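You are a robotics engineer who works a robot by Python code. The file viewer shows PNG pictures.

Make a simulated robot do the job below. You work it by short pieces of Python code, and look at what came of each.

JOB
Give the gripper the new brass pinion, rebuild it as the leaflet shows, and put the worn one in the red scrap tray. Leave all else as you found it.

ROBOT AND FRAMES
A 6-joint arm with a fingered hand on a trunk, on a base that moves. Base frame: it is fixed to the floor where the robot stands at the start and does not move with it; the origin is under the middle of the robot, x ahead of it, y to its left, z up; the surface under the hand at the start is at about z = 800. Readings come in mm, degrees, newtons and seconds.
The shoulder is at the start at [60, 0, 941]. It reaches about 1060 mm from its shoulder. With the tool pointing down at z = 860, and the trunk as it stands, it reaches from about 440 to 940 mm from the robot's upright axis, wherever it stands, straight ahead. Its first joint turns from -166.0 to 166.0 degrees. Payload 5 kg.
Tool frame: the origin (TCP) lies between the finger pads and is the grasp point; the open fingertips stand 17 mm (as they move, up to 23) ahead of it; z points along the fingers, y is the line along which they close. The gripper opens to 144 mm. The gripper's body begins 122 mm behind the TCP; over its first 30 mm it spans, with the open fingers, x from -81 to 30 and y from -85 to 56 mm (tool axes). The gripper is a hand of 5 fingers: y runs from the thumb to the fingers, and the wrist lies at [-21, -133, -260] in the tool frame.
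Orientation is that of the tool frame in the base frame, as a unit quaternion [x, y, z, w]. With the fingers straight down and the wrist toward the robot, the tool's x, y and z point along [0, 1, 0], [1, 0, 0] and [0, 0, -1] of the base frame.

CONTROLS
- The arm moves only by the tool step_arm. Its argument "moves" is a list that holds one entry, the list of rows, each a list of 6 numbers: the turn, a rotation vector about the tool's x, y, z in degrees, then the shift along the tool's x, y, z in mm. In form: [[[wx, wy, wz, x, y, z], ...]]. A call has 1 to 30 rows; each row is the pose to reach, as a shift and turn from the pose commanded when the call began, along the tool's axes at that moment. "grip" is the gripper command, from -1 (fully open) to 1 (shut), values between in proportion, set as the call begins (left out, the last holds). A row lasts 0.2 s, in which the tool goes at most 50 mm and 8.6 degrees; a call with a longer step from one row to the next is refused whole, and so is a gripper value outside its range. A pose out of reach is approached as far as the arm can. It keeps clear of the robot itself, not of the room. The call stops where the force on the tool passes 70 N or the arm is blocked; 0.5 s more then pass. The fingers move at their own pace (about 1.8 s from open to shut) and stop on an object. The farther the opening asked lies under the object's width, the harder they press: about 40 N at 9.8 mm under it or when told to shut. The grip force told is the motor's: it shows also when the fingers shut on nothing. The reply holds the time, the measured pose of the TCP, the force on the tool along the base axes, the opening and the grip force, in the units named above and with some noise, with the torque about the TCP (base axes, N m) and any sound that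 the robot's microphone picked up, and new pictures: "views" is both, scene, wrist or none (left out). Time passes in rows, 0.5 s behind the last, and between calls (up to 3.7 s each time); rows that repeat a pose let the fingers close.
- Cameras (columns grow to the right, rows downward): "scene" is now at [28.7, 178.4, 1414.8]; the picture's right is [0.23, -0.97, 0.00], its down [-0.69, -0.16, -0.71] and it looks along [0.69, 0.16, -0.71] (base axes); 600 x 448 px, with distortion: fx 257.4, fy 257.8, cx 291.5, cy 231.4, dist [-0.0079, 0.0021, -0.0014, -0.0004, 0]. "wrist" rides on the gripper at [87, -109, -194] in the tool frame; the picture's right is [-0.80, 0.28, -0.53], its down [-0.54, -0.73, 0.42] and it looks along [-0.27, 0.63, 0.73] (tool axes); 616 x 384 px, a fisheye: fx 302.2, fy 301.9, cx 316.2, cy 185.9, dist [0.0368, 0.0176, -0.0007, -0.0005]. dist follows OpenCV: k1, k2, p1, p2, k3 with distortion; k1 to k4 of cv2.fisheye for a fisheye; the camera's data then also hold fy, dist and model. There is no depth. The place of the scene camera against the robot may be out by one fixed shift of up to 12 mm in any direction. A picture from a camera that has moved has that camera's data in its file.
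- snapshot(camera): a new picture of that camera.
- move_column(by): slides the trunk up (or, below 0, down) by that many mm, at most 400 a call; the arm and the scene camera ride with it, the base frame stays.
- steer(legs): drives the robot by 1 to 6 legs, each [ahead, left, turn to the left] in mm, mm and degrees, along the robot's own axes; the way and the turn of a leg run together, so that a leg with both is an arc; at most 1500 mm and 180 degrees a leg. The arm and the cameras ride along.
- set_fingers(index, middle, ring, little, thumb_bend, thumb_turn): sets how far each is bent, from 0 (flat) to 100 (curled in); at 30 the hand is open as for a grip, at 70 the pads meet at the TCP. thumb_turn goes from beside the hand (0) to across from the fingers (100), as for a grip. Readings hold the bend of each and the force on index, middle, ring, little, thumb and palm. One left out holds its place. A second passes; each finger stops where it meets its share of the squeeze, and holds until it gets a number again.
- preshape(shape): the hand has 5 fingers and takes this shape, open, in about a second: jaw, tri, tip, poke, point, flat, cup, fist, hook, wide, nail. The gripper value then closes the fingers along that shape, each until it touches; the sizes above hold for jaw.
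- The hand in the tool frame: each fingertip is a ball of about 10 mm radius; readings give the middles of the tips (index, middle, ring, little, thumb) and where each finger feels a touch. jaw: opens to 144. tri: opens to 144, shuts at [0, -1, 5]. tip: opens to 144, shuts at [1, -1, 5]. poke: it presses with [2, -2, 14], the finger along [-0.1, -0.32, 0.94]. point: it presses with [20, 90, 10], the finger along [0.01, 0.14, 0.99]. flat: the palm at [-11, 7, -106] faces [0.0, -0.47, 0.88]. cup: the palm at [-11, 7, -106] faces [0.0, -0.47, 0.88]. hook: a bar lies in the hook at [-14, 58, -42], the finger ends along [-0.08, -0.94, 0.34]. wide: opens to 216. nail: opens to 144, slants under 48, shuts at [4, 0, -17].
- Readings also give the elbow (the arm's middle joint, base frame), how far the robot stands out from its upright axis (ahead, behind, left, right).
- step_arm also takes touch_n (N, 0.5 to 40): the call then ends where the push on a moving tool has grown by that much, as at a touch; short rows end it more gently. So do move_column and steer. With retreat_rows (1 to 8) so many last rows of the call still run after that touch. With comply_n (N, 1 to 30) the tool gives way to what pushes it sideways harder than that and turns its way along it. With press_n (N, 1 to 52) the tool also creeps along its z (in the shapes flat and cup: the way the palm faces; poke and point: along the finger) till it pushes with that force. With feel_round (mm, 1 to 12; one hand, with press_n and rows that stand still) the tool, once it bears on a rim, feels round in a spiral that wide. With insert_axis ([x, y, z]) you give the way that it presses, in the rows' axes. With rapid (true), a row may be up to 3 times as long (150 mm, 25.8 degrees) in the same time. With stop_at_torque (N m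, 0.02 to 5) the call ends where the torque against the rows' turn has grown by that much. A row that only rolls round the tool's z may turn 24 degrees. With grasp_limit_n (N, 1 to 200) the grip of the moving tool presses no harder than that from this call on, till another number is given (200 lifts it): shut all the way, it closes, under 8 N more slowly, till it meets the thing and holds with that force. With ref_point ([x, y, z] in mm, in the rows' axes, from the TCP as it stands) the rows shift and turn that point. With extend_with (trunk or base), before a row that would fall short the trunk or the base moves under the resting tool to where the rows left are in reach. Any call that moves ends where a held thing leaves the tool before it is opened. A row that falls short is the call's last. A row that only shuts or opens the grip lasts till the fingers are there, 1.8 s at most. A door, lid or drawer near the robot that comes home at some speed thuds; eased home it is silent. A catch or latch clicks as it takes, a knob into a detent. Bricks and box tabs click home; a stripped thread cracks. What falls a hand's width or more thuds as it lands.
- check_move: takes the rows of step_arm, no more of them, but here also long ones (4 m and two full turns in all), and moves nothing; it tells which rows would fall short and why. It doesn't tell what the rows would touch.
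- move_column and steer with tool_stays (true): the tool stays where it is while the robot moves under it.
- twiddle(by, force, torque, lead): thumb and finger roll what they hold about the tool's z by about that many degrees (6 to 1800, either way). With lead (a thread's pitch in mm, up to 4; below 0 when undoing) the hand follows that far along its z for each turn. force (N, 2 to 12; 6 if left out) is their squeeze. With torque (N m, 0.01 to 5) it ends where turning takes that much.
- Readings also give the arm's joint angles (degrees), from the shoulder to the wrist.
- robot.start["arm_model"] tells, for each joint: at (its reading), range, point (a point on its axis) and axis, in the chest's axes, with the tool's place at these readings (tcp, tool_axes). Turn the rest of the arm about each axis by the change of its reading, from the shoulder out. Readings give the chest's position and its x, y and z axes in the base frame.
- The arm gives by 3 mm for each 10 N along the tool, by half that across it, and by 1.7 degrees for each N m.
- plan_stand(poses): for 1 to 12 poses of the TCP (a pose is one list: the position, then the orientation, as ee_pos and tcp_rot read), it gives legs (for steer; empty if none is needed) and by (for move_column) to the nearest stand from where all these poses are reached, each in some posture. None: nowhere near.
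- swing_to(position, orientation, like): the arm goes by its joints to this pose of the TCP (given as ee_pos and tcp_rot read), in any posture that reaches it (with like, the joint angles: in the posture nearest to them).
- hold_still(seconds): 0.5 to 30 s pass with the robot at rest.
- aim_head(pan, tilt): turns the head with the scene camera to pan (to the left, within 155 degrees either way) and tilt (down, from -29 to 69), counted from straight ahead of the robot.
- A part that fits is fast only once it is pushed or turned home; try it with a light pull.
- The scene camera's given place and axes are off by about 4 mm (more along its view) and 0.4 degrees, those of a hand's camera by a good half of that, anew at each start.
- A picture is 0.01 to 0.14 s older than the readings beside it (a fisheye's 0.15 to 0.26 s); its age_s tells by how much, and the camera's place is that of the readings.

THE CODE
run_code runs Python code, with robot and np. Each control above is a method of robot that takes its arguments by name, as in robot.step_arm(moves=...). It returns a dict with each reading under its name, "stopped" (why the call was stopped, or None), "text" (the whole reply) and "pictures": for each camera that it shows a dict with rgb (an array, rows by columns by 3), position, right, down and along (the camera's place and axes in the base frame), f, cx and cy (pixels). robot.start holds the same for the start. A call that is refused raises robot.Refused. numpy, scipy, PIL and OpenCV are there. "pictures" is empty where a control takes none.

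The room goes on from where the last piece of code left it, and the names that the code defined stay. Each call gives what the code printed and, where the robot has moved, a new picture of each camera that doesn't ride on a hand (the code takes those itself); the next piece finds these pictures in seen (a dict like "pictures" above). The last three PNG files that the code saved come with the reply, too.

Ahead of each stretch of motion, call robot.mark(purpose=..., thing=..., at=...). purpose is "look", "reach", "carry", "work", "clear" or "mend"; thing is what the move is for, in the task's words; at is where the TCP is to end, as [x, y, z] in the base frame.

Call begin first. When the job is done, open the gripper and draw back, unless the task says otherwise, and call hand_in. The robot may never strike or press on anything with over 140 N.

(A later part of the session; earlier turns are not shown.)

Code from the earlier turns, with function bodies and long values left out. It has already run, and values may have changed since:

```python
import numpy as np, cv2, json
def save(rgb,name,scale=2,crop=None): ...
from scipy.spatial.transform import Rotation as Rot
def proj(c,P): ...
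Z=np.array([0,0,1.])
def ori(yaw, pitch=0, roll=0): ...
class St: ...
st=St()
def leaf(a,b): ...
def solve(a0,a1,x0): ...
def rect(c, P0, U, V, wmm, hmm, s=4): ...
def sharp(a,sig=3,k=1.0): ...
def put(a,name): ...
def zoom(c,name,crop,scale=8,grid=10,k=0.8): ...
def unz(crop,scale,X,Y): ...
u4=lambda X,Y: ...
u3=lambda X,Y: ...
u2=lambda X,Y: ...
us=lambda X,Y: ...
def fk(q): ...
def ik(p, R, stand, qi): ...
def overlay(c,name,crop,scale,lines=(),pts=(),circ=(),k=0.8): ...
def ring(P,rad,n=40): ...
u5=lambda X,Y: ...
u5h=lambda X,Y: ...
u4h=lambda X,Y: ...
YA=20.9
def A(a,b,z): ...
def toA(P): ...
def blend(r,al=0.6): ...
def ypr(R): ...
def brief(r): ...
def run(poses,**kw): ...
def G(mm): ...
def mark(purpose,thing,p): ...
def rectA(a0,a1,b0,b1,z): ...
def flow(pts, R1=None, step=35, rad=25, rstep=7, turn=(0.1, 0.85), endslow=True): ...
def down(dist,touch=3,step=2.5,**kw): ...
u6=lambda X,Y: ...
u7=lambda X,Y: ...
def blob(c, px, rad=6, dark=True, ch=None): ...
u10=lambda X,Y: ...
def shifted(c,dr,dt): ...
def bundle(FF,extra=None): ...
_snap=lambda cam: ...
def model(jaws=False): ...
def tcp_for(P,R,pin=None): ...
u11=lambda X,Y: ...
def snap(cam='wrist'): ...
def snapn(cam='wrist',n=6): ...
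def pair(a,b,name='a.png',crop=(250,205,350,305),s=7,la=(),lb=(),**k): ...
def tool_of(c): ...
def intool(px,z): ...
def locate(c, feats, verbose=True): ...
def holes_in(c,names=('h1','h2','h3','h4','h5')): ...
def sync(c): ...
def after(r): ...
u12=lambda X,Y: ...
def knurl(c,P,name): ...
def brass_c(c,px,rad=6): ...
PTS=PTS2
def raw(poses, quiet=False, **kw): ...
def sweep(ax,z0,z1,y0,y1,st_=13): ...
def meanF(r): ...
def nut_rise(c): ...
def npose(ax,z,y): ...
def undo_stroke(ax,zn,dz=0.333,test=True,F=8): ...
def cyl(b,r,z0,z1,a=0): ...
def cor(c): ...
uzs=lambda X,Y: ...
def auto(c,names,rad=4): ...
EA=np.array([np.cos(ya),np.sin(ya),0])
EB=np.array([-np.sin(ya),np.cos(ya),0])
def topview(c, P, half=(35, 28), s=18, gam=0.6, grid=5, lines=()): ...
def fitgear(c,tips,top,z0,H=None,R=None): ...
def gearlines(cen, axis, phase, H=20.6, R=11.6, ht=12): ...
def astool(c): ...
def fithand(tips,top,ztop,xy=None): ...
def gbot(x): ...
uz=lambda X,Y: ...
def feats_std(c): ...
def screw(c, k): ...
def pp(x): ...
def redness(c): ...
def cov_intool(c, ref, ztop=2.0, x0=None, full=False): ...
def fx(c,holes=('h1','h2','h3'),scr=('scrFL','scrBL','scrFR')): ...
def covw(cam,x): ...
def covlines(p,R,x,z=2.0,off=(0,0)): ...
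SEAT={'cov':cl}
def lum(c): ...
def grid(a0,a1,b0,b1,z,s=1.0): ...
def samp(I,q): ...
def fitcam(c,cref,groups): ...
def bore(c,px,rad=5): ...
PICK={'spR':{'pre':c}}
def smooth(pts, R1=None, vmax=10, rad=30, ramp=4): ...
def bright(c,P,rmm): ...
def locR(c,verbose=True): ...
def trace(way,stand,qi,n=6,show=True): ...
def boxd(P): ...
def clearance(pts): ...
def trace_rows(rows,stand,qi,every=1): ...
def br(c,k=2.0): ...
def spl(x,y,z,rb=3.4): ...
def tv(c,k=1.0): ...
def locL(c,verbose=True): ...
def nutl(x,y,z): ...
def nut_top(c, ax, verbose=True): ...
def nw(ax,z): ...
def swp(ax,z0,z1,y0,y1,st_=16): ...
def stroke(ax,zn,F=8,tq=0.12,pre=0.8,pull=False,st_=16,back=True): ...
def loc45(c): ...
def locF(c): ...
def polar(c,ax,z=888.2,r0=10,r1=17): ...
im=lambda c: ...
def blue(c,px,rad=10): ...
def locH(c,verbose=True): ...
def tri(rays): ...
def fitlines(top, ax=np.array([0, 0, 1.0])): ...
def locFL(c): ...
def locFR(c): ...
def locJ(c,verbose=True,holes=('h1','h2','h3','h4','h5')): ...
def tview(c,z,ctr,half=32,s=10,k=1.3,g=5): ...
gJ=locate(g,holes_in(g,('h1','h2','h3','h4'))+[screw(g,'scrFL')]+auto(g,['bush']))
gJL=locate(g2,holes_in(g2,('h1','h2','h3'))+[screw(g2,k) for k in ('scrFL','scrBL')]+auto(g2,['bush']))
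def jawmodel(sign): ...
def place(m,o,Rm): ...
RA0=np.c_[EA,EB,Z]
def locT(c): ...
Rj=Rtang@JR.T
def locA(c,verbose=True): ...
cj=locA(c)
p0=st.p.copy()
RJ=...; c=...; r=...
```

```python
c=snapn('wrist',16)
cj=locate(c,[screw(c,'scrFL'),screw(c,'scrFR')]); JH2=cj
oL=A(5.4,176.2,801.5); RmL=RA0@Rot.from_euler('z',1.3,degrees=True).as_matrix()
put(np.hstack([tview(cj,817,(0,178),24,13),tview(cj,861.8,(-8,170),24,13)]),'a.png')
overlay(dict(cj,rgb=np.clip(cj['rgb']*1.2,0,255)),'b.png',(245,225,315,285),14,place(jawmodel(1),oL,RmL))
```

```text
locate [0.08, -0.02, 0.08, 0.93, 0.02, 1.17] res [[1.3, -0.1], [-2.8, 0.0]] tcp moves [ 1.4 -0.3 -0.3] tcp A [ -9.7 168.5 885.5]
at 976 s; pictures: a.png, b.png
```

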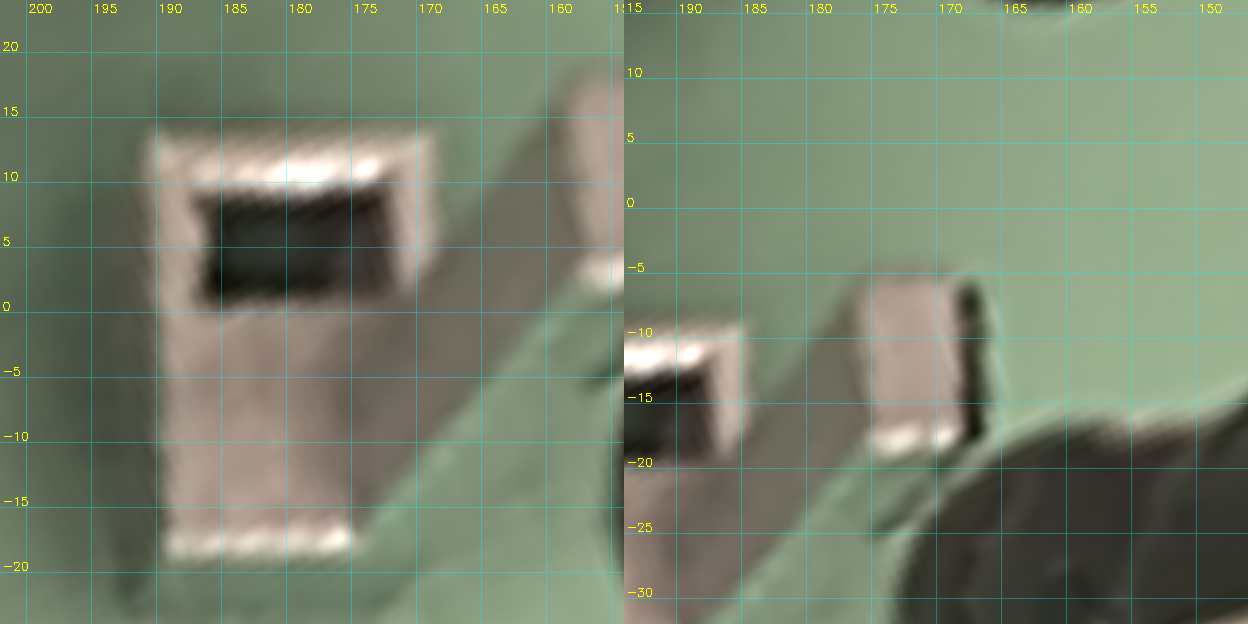

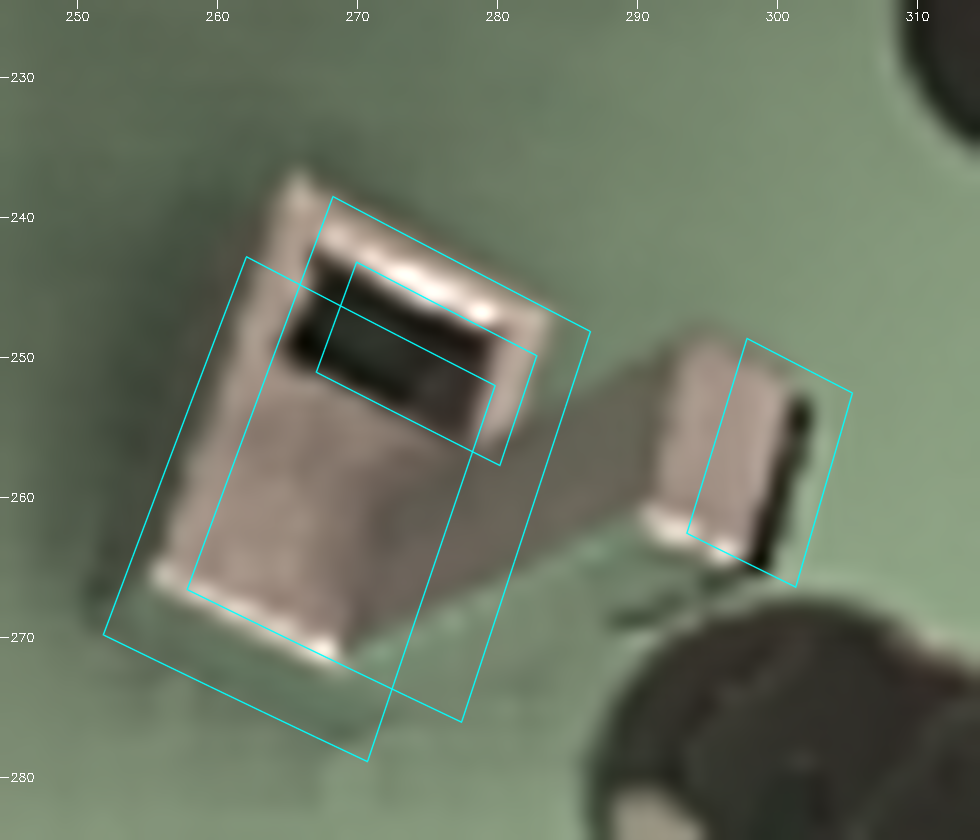

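```python
oL=A(5.0,179.4,801.5); RmL=RA0@Rot.from_euler('z',2.0,degrees=True).as_matrix()
post=oL+RmL@np.array([-16.45,-7.5,60.3]); print(toA(post))
st.p=tool_of(cj)[0]; st.R=RJ; p0=st.p.copy(); off=st.p-tool_of(c)[0]
RJ=ori(YA-1.0); gp=post-RJ@np.array([0.2,-0.4,-13.0]); print(toA(gp))
mark('reach','jaw',gp)
way=[(p0+(gp-p0)*np.array([min(1,f*2.2),min(1,f*2.2),f]),RJ) for f in (0.15,0.45,0.75,0.92,1,1)]
r=raw(way)
c=snapn('wrist',12)
p,R=tool_of(c); print(toA(p+off))
JO0=RJ.T@(oL-gp); JR0=RJ.T@RmL
overlay(tv(c,1.2),'a.png',(255,215,340,285),13,place(jawmodel(1),JO0,JR0))
```

```text
[-11.2 171.3 861.8]
[-10.8 171.1 848.8]
t 976.9 A [-11.2 171.1 848.5] ypr [19.54, -0.23, 0.12] F [0.0, 0.3, 0.4] T [-0.02, 0.01, -0.01] open 34.5 gf 0.2 ff [0.0, 0.1, 0.0, 0.0, 0.0, 0.0] tips [-0.3 25.3  5.8] [ -0.3 -27.7   4. ] stopped None
[-10.3 169.7 848.2]
at 977 s; pictures: scene, a.png
```

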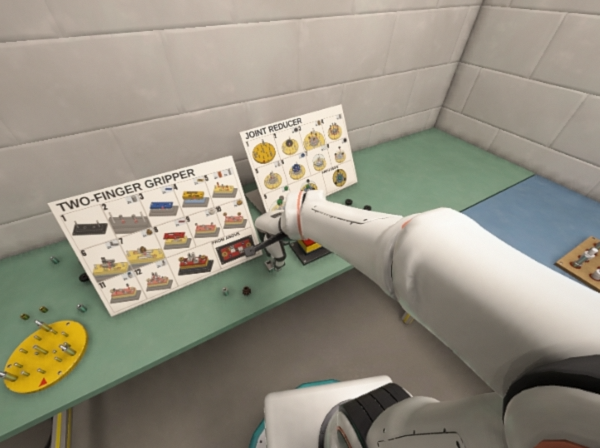

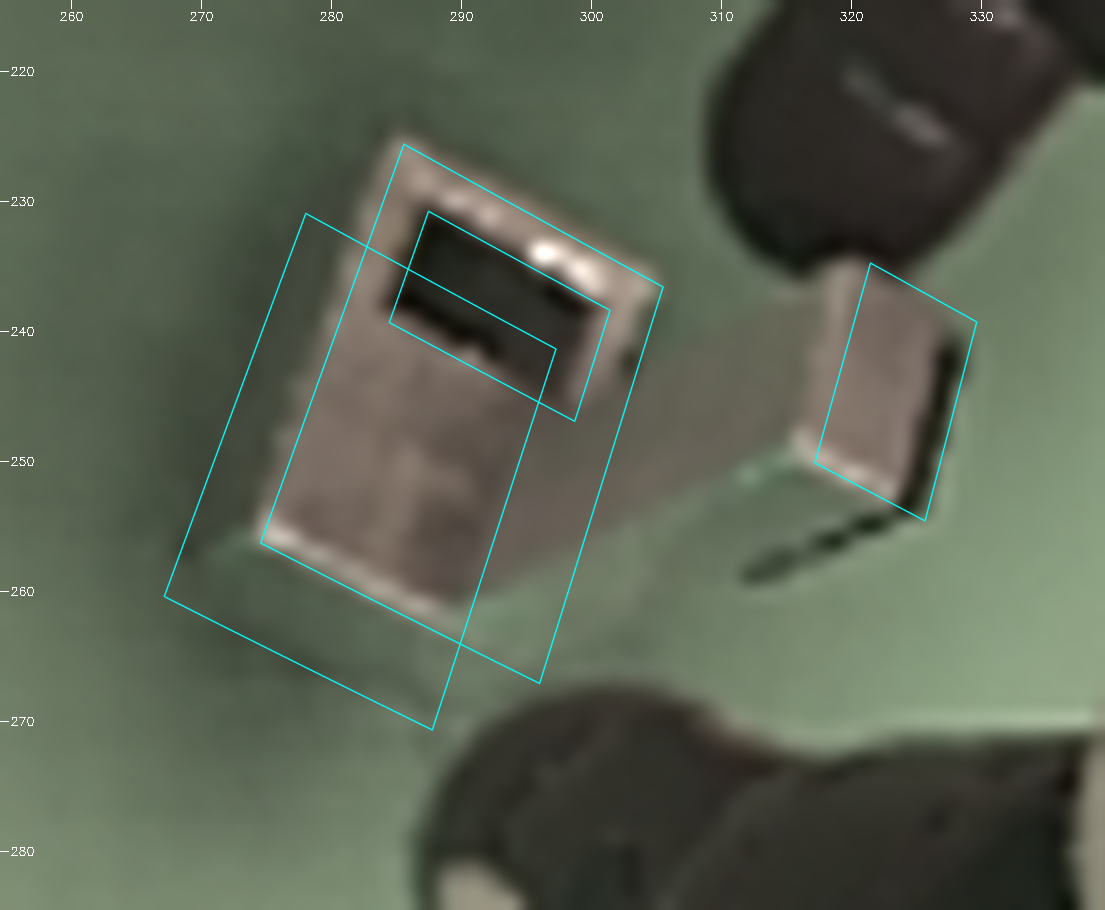

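```python
cpre=c
r=raw([(st.p,RJ)],grip=1,grasp_limit_n=14)
c=snapn('wrist',12); PICK['jawL']=dict(pre=cpre,img=c,r=r)
JO0=JO0+np.array([0.9,0.2,0])
a1=overlay(tv(cpre,1.2),None,(258,215,338,285),9,place(jawmodel(1),JO0,JR0)); a2=overlay(tv(c,1.3),None,(258,215,338,285),9,place(jawmodel(1),JO0,JR0))
put(np.hstack([a1,a2]),'a.png')
```

```text
t 978.8 A [-11.3 171.1 848.8] ypr [19.54, -0.25, -0.04] F [0.1, 0.1, -0.2] T [0.04, -0.01, 0.0] open 14.2 gf 13.5 ff [12.1, 0.0, 0.0, 0.0, 12.3, 0.0] tips [ 3.5 13.6  5. ] [  0.5 -16.7   2.9] stopped None
    ['mean force: [0.06, 0.13, 0.13]', 'touch: [[1.2, 7.4, 4.8], -, -, -, [1.3, -7.3, 3.4]]']
at 979 s; pictures: scene, a.png
```

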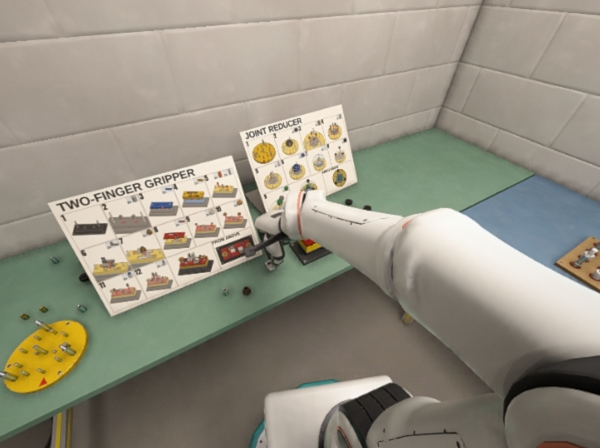

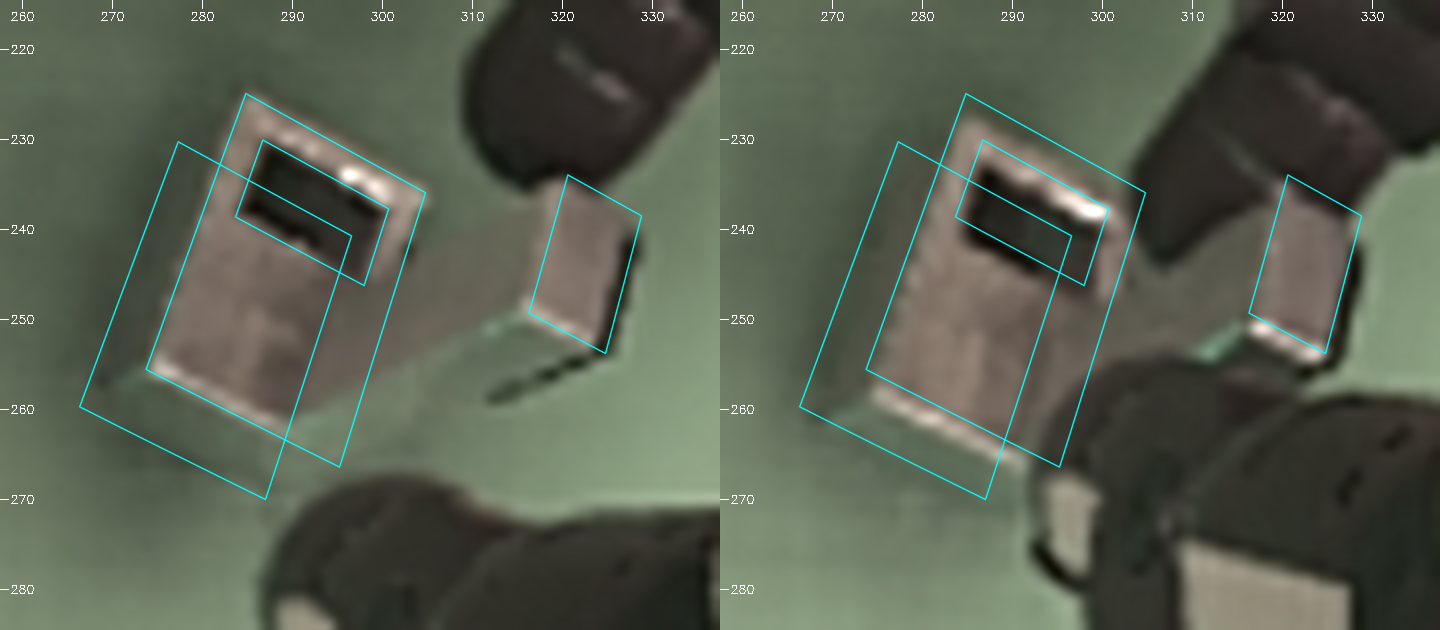

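```python
JO=JO0+np.array([-1.1,-3.3,0]); JR=Rot.from_euler('x',2.2,degrees=True).as_matrix()@JR0
print(JO.round(1))
tangL=A(17.0,20.0,877); Rtang=RA0@Rot.from_euler('z',0.5,degrees=True).as_matrix()
Rj=Rtang@JR.T; print(ypr(Rj))
fin=tangL-Z*12.7-Rj@JO; hov=fin+Z*22; print(toA(fin))
p0=st.p.copy()
mark('carry','jaw',fin)
w1=[(p0+Z*z,RJ) for z in (2,8,20)]
st.p=p0+Z*20
w2=flow([p0+Z*101,hov+Z*15+EB*3,hov],Rj,step=24,rad=28)
st.p=p0
print([toA(p).round(0).tolist() for p,R in w1+w2])
r=raw(w1+w2+[w2[-1]])
c=snapn('wrist',16); save(c['rgb'],'b.png',2)
def locB(c,verbose=True):
    F=holes_in(c,('h1','h2','h3'))+[screw(c,k) for k in ('scrFL','scrFR','scrBL')]+auto(c,['bush'])
    return locate(c,F,verbose)
cj=locB(c)
overlay(tv(c,1.3),'a.png',(255,215,340,285),13,place(jawmodel(1),JO,JR))
```

```text
[ 8.4 12.5 47.3]
[18.4  0.  -2.2]
[  2.3  12.3 911.1]
[[-11.0, 171.0, 851.0], [-11.0, 171.0, 857.0], [-11.0, 171.0, 869.0], [-11.0, 171.0, 877.0], [-11.0, 171.0, 894.0], [-11.0, 171.0, 917.0], [-10.0, 166.0, 940.0], [-9.0, 146.0, 949.0], [-7.0, 122.0, 949.0], [-5.0, 99.0, 949.0], [-3.0, 75.0, 949.0], [-1.0, 51.0, 948.0], [1.0, 28.0, 947.0], [2.0, 15.0, 940.0], [2.0, 12.0, 933.0]]
t 982.3 A [ -1.3  12.1 933.5] ypr [17.98, -0.13, -2.36] F [0.7, -1.3, -0.4] T [0.01, 0.01, 0.03] open 12.6 gf 13.9 ff [11.9, 0.1, 0.1, 0.0, 12.0, 0.1] tips [ 3.5 13.6  5. ] [  0.5 -16.7   2.9] stopped None
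    ['touch: [[1.6, 6.9, 5.1], -, -, -, [1.5, -7.5, 4.4]]']
locate [0.11, 0.02, 0.05, -0.11, -0.11, 2.34] res [[-0.0, 0.1], [-0.2, 0.1], [0.2, 0.1], [0.0, 0.2], [-1.4, -0.4], [0.2, 0.1], [0.5, -0.4]] tcp moves [ 2.   0.3 -1.5] tcp A [  0.9  12.  930.3]
at 982 s; pictures: scene, b.png, a.png
```

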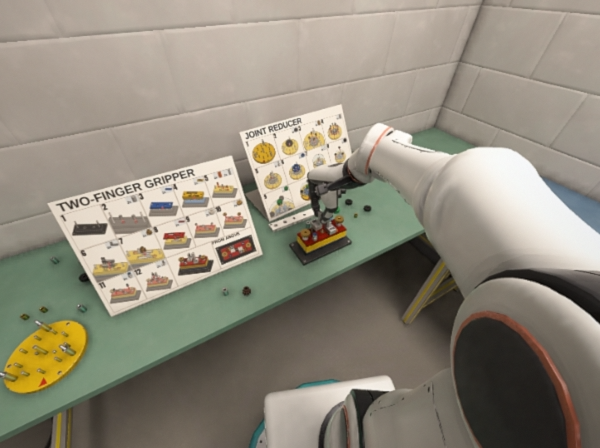

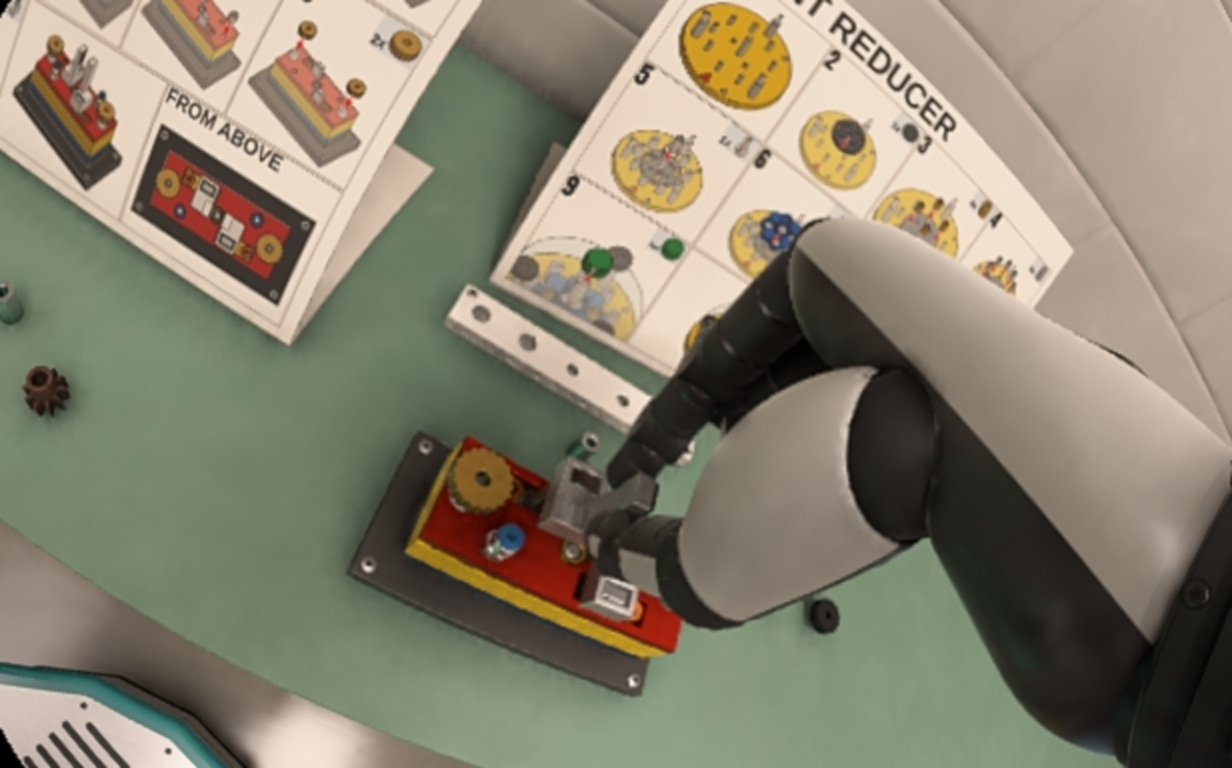

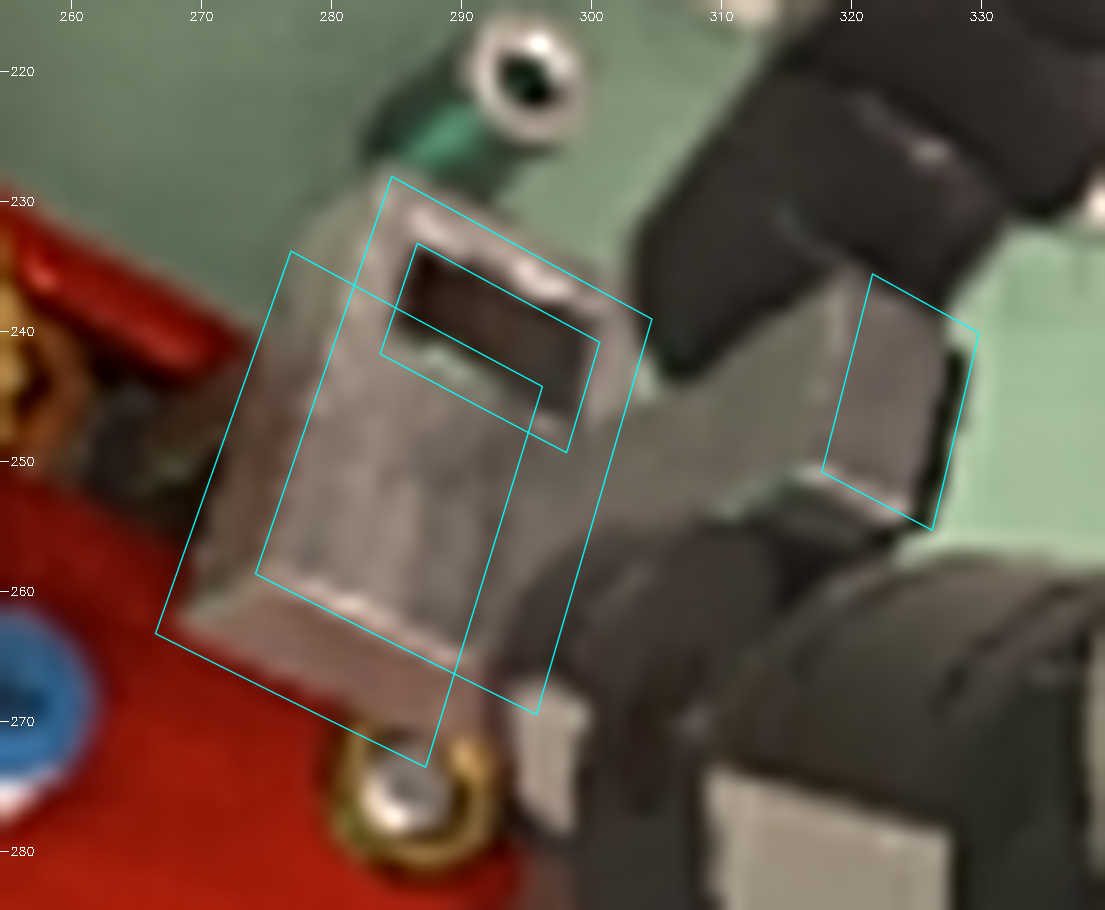

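```python
def locB(c,verbose=True):
    F=holes_in(c,('h1','h2','h3'))+[screw(c,k) for k in ('scrFL','scrBL')]+auto(c,['bush'])
    c1=locate(c,F,False); F2=F+[(A(-16.3,38.6,883.7),blue(c,proj(c1,A(-16.3,38.6,883.7))[0])[0])]
    return locate(c,F2,verbose)
JO=JO+np.array([-0.7,0.2,0]); JR=Rot.from_euler('y',-1.0,degrees=True).as_matrix()@JR
cj=locB(c); p,R=tool_of(cj); print('socket',toA(p+R@JO),ypr(R),'pin',proj(cj,PTS['pin'])[0].round(1))
Rj0=Rj; Rj=Rtang@JR.T; print(ypr(Rj))
tgt=tangL+Z*2.5-Rj@JO; print(toA(tgt),toA(p))
overlay(tv(c,1.3),'a.png',(255,215,340,285),13,place(jawmodel(1),JO,JR)+[(R.T@(rectA(13,21,13.1,26.9,z)-p).T).T for z in (877,864)])
```

```text
locate [0.01, 0.03, -0.07, 0.16, -1.04, 1.47] res [[-0.0, 0.2], [-0.3, 0.2], [0.0, 0.2], [0.0, -0.0], [0.1, 0.1], [0.2, -0.3], [-0.0, -0.4]] tcp moves [ 1.8  0.5 -0.4] tcp A [  0.7  12.2 931.4]
socket [ 15.7  18.9 884.6] [18.  -0.2 -2.3] pin [285.9 275.4]
[18.4  1.  -2.2]
[  2.1  12.2 926.1] [  0.7  12.2 931.4]
at 982 s; pictures: a.png
```

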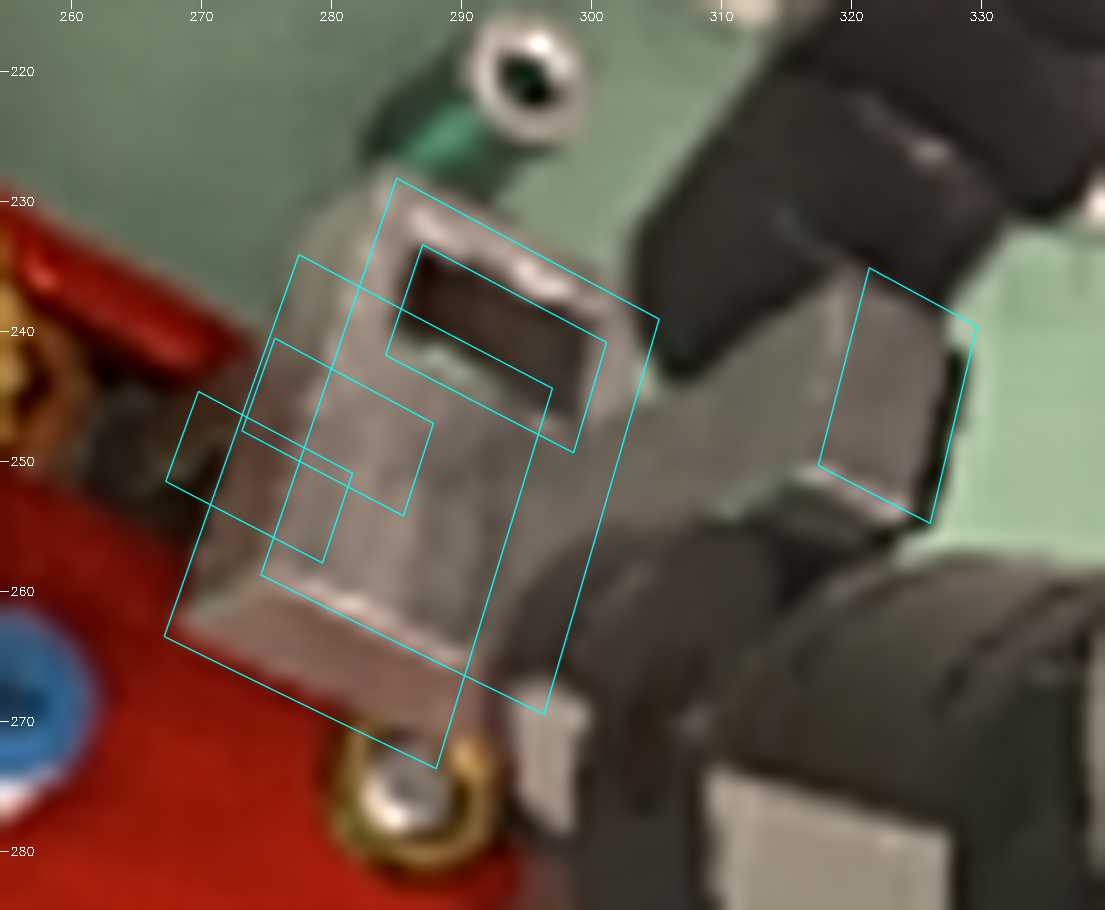

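```python
JO=JO+np.array([0.25,0.3,0])
st.p=tool_of(cj)[0]; st.R=Rj0; p0=st.p.copy()
tgt=tangL+Z*2.5-Rj@JO; tgt[:2]=p0[:2]+(tgt-p0)[:2]*0.8
r=raw([(p0+(tgt-p0)*f,Rj) for f in (0.45,0.85,1,1)],quiet=True)
c=snapn('wrist',12); cj=locB(c); p,R=tool_of(cj); print('socket',toA(p+R@JO),ypr(R))
overlay(tv(c,1.3),'a.png',(255,215,340,285),13,place(jawmodel(1),JO,JR)+[(R.T@(rectA(13,21,13.1,26.9,z)-p).T).T for z in (877,)])
```

```text
locate [-0.07, -0.01, 0.03, -1.44, -0.56, 0.1] res [[-0.0, -0.0], [0.0, 0.2], [0.2, 0.2], [-0.0, 0.1], [-0.1, 0.2], [0.3, -0.1], [-0.4, -0.5]] tcp moves [-0.6  1.2 -0.7] tcp A [  1.4  11.7 927.5]
socket [ 16.7  19.6 880.8] [18.   0.9 -2.2]
at 983 s; pictures: scene, a.png
```

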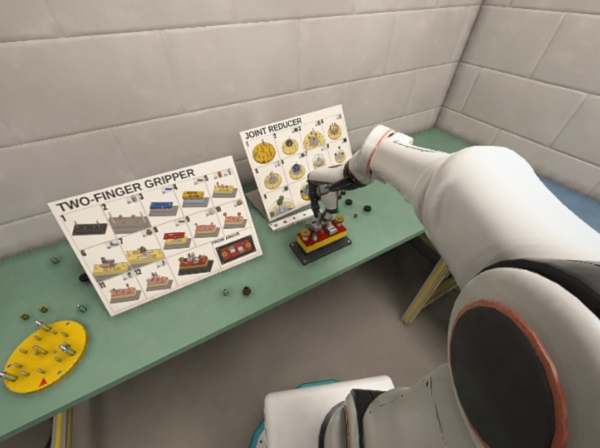

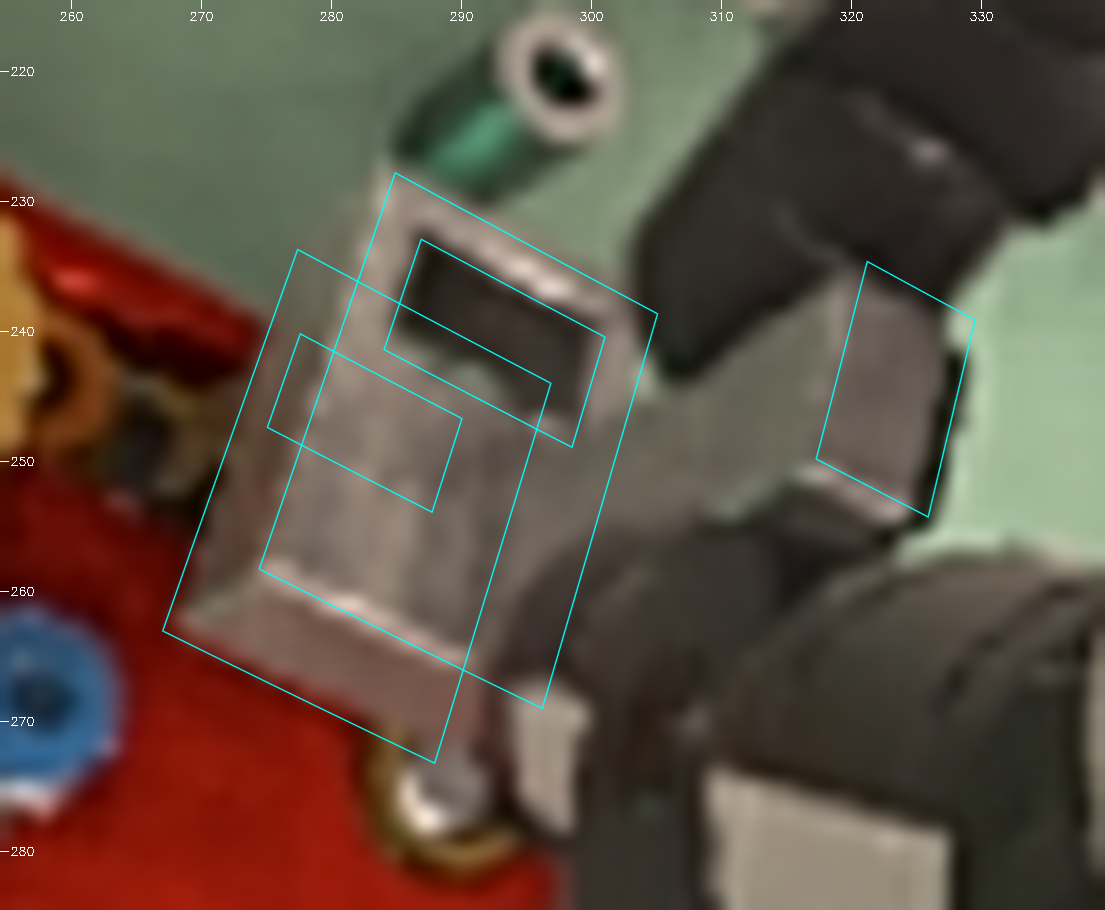

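```python
st.p=tool_of(cj)[0]; st.R=Rj; p0=st.p.copy(); d=EA*0.2+EB*0.2
r=raw([(p0+d-Z*z,Rj) for z in (1.2,2.5,3.8,5.2,7,9,11,12.7,14,15,15)],touch_n=3)
c=snapn('wrist',8); cj=locB(c); p,R=tool_of(cj); print('socket',toA(p+R@JO),ypr(R))
overlay(tv(c,1.3),'a.png',(255,215,340,285),13,place(jawmodel(1),JO,JR)+[(R.T@(rectA(13,21,13.1,26.9,z)-p).T).T for z in (877,)])
```

```text
t 985.6 A [  2.   10.9 912.9] ypr [18.0, 0.86, -2.35] F [0.3, -0.4, 0.2] T [0.02, 0.07, 0.02] open 12.6 gf 14.3 ff [9.3, 0.0, 0.1, 0.0, 10.2, 0.0] tips [ 1.9 10.6  3.4] [  3.  -13.1   4. ] stopped None
    ['touch: [[2.0, 7.5, 3.7], -, -, -, [2.0, -6.4, 2.8]]']
locate [-0.03, 0.06, 0.01, -0.59, -0.53, 0.4] res [[0.0, 0.0], [-0.1, 0.0], [0.1, 0.2], [0.0, -0.0], [0.1, 0.2], [0.4, -0.1], [-0.4, -0.3]] tcp moves [ 0.3  0.5 -0.2] tcp A [  2.4  11.8 912.9]
socket [ 17.6  19.5 866.2] [18.   0.7 -2.2]
at 986 s; pictures: scene, a.png
```

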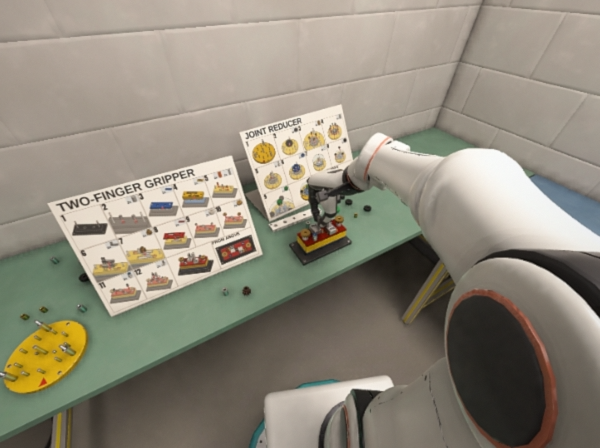

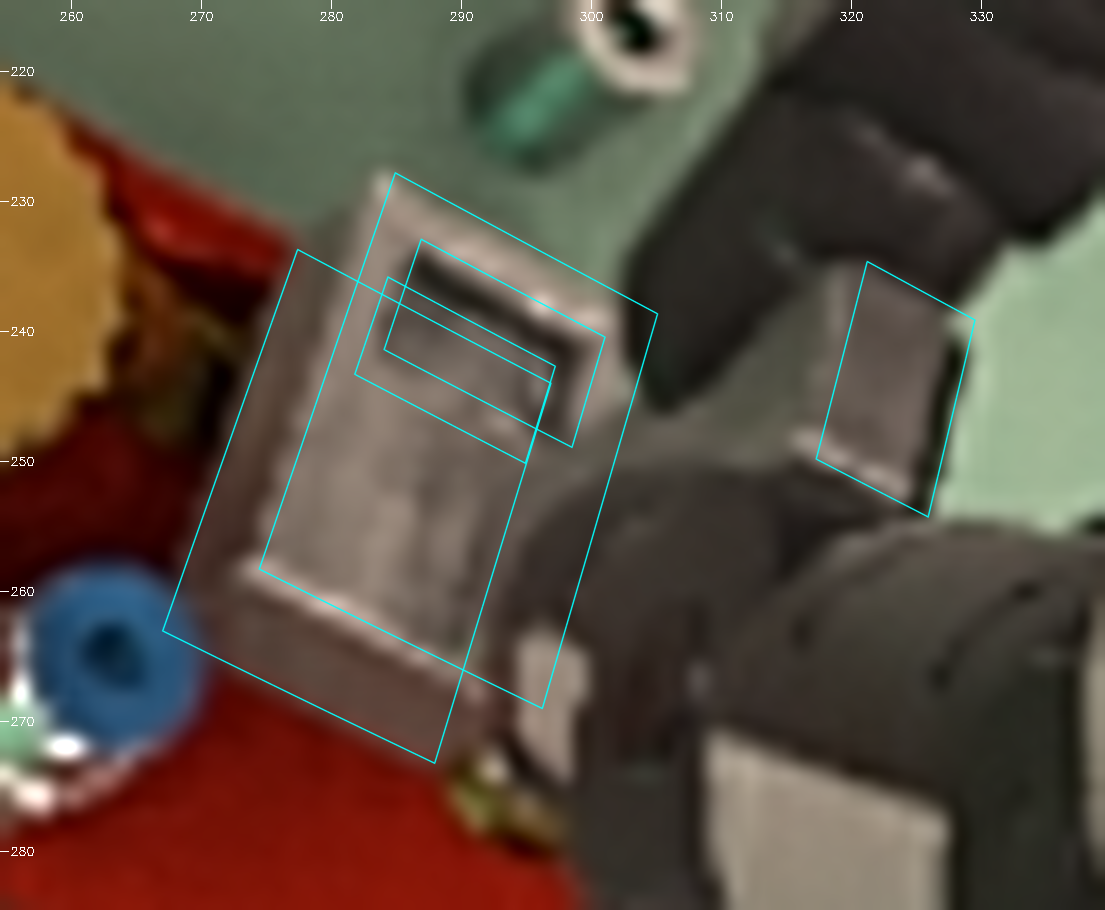

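```python
st.p=tool_of(cj)[0]; st.R=Rj; p0=st.p.copy(); d=-EA*0.9-EB*0.1
mark('work','jaw',p0+d-Z*2)
r=raw([(p0+d-Z*z,Rj) for z in (0.8,1.8,2.8,3.8,4.8,5.8,6.8,7.6)],touch_n=11)
c=snapn('wrist',8); cj=locB(c); p,R=tool_of(cj); print('socket',toA(p+R@JO),ypr(R))
overlay(tv(c,1.3),'a.png',(255,215,340,285),13,place(jawmodel(1),JO,JR)+[(R.T@(rectA(13,21,13.1,26.9,z)-p).T).T for z in (877,)])
```

```text
t 987.4 A [  1.2  11.6 911. ] ypr [18.0, 0.93, -2.44] F [-2.7, 0.0, 11.2] T [-0.03, 0.05, 0.02] open 12.8 gf 13.8 ff [10.1, 0.0, 0.1, 0.1, 13.3, 0.0] tips [ 1.9 10.6  3.4] [  3.  -13.1   4. ] stopped None
    ['touch: [[2.3, 5.9, 4.2], -, -, -, [2.4, -8.2, 2.8]]', 'heard: snap']
locate [0.04, 0.1, 0.0, 0.16, -1.18, 0.41] res [[-0.1, -0.0], [-0.3, 0.1], [0.2, 0.1], [-0.0, -0.1], [0.1, 0.2], [0.4, 0.0], [-0.2, -0.3]] tcp moves [1.3 0.6 0.6] tcp A [  1.3  11.8 910. ]
socket [ 16.8  19.6 863.4] [18.   0.7 -2.5]
at 987 s; pictures: scene, a.png
```

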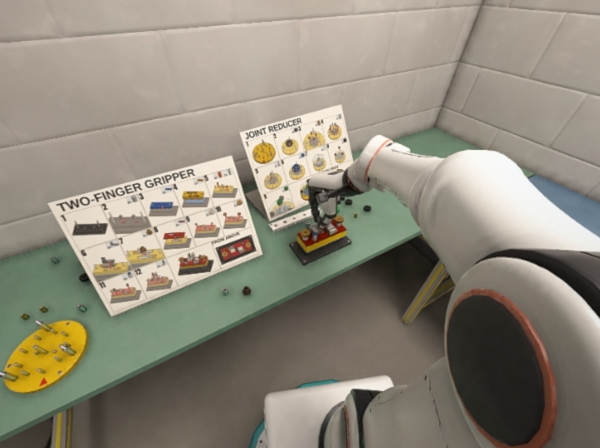

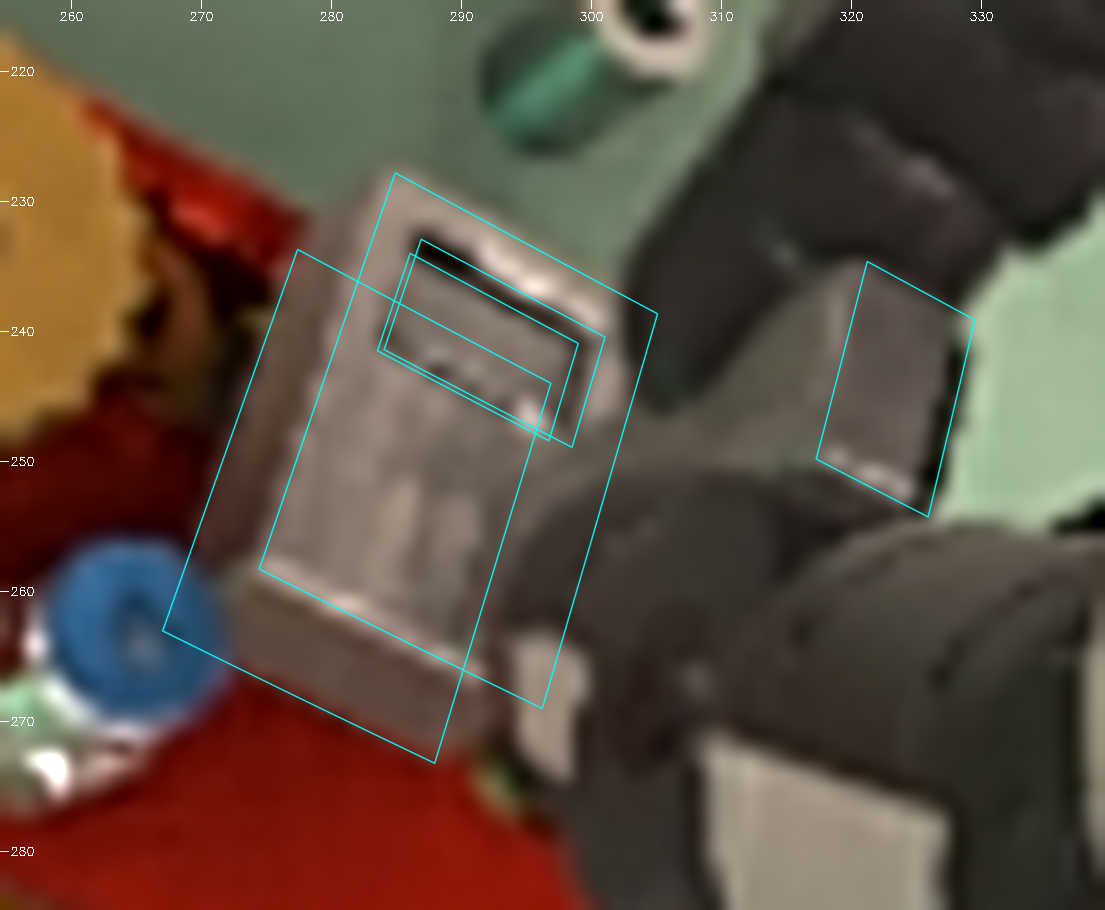

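```python
pz=st.p.copy(); print(toA(pz))
zs=[1.8,3.8,5.6,6.8,7.6,8.1]
r=raw([(pz+Z*z,Rj) for z in zs]+[(pz+Z*8.1,Rj)]*3)
c=snapn('wrist',4); cj=locB(c); p,R=tool_of(cj); print('socket',toA(p+R@JO),ypr(R))
```

```text
[  1.5  11.7 905.3]
t 989.4 A [  1.1  10.5 912.3] ypr [18.09, 0.98, -2.13] F [-0.9, 0.0, -1.7] T [-0.01, 0.01, 0.0] open 12.0 gf 13.9 ff [10.0, 0.0, 0.1, 0.0, 10.1, 0.1] tips [ 1.9 10.6  3.4] [  0.2 -12.5   2.9] stopped None
    ['mean force: [0.26, -0.07, -1.42]', 'touch: [[1.7, 6.9, 3.6], -, -, -, [2.3, -6.9, 2.7]]']
locate [-0.1, 0.1, -0.01, -0.43, 0.41, 0.16] res [[0.1, 0.1], [-0.0, 0.1], [0.2, -0.0], [0.0, 0.0], [0.0, 0.2], [0.1, -0.2], [-0.4, -0.1]] tcp moves [-0.4 -0.6 -0.4] tcp A [  1.6  10.4 912.1]
socket [ 16.9  18.2 865.4] [18.   0.8 -2.3]
at 989 s; pictures: scene
```

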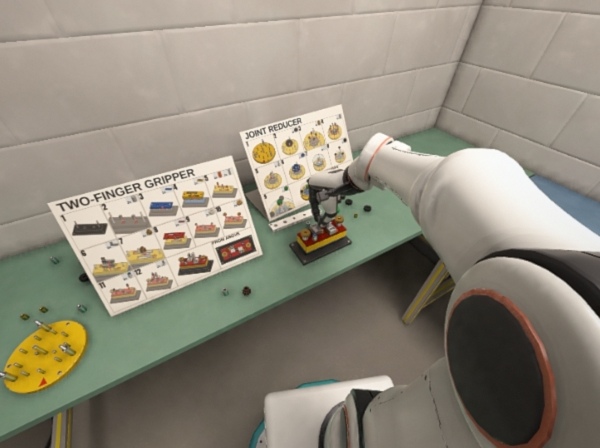

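```python
p0=st.p.copy()
mark('clear','jaw',p0+Z*36)
r=raw([(p0-Z*0.8,Rj)],grip=G(36),grasp_limit_n=200)
c=snapn('wrist',12); cj=locB(c); SEAT['jawL']=dict(c=cj)
put(np.vstack([np.hstack([tview(gJL,879.5,(8,18),22,14),tview(gJL,924.3,(2,4),22,14)]),np.hstack([tview(cj,879.5,(8,18),22,14),tview(cj,924.3,(2,4),22,14)])]),'a.png')
save(c['rgb'],'b.png',2)
```

```text
t 991.2 A [  1.   11.7 911.6] ypr [18.09, 0.98, -2.13] F [-0.5, 0.4, 0.2] T [0.05, 0.03, -0.01] open 34.9 gf 0.1 ff [0.1, 0.1, 0.1, 0.0, 0.0, 0.0] tips [ 0.2 28.4  5.8] [ -0.4 -29.4   3.9] stopped None
locate [-0.03, 0.01, -0.02, -1.25, -0.59, 1.21] res [[-0.1, 0.2], [-0.2, 0.0], [0.2, 0.1], [0.2, -0.2], [0.0, 0.2], [0.4, -0.1], [-0.5, -0.3]] tcp moves [ 0.5  1.1 -1.3] tcp A [  1.7  11.4 911.2]
at 991 s; pictures: scene, a.png, b.png
```

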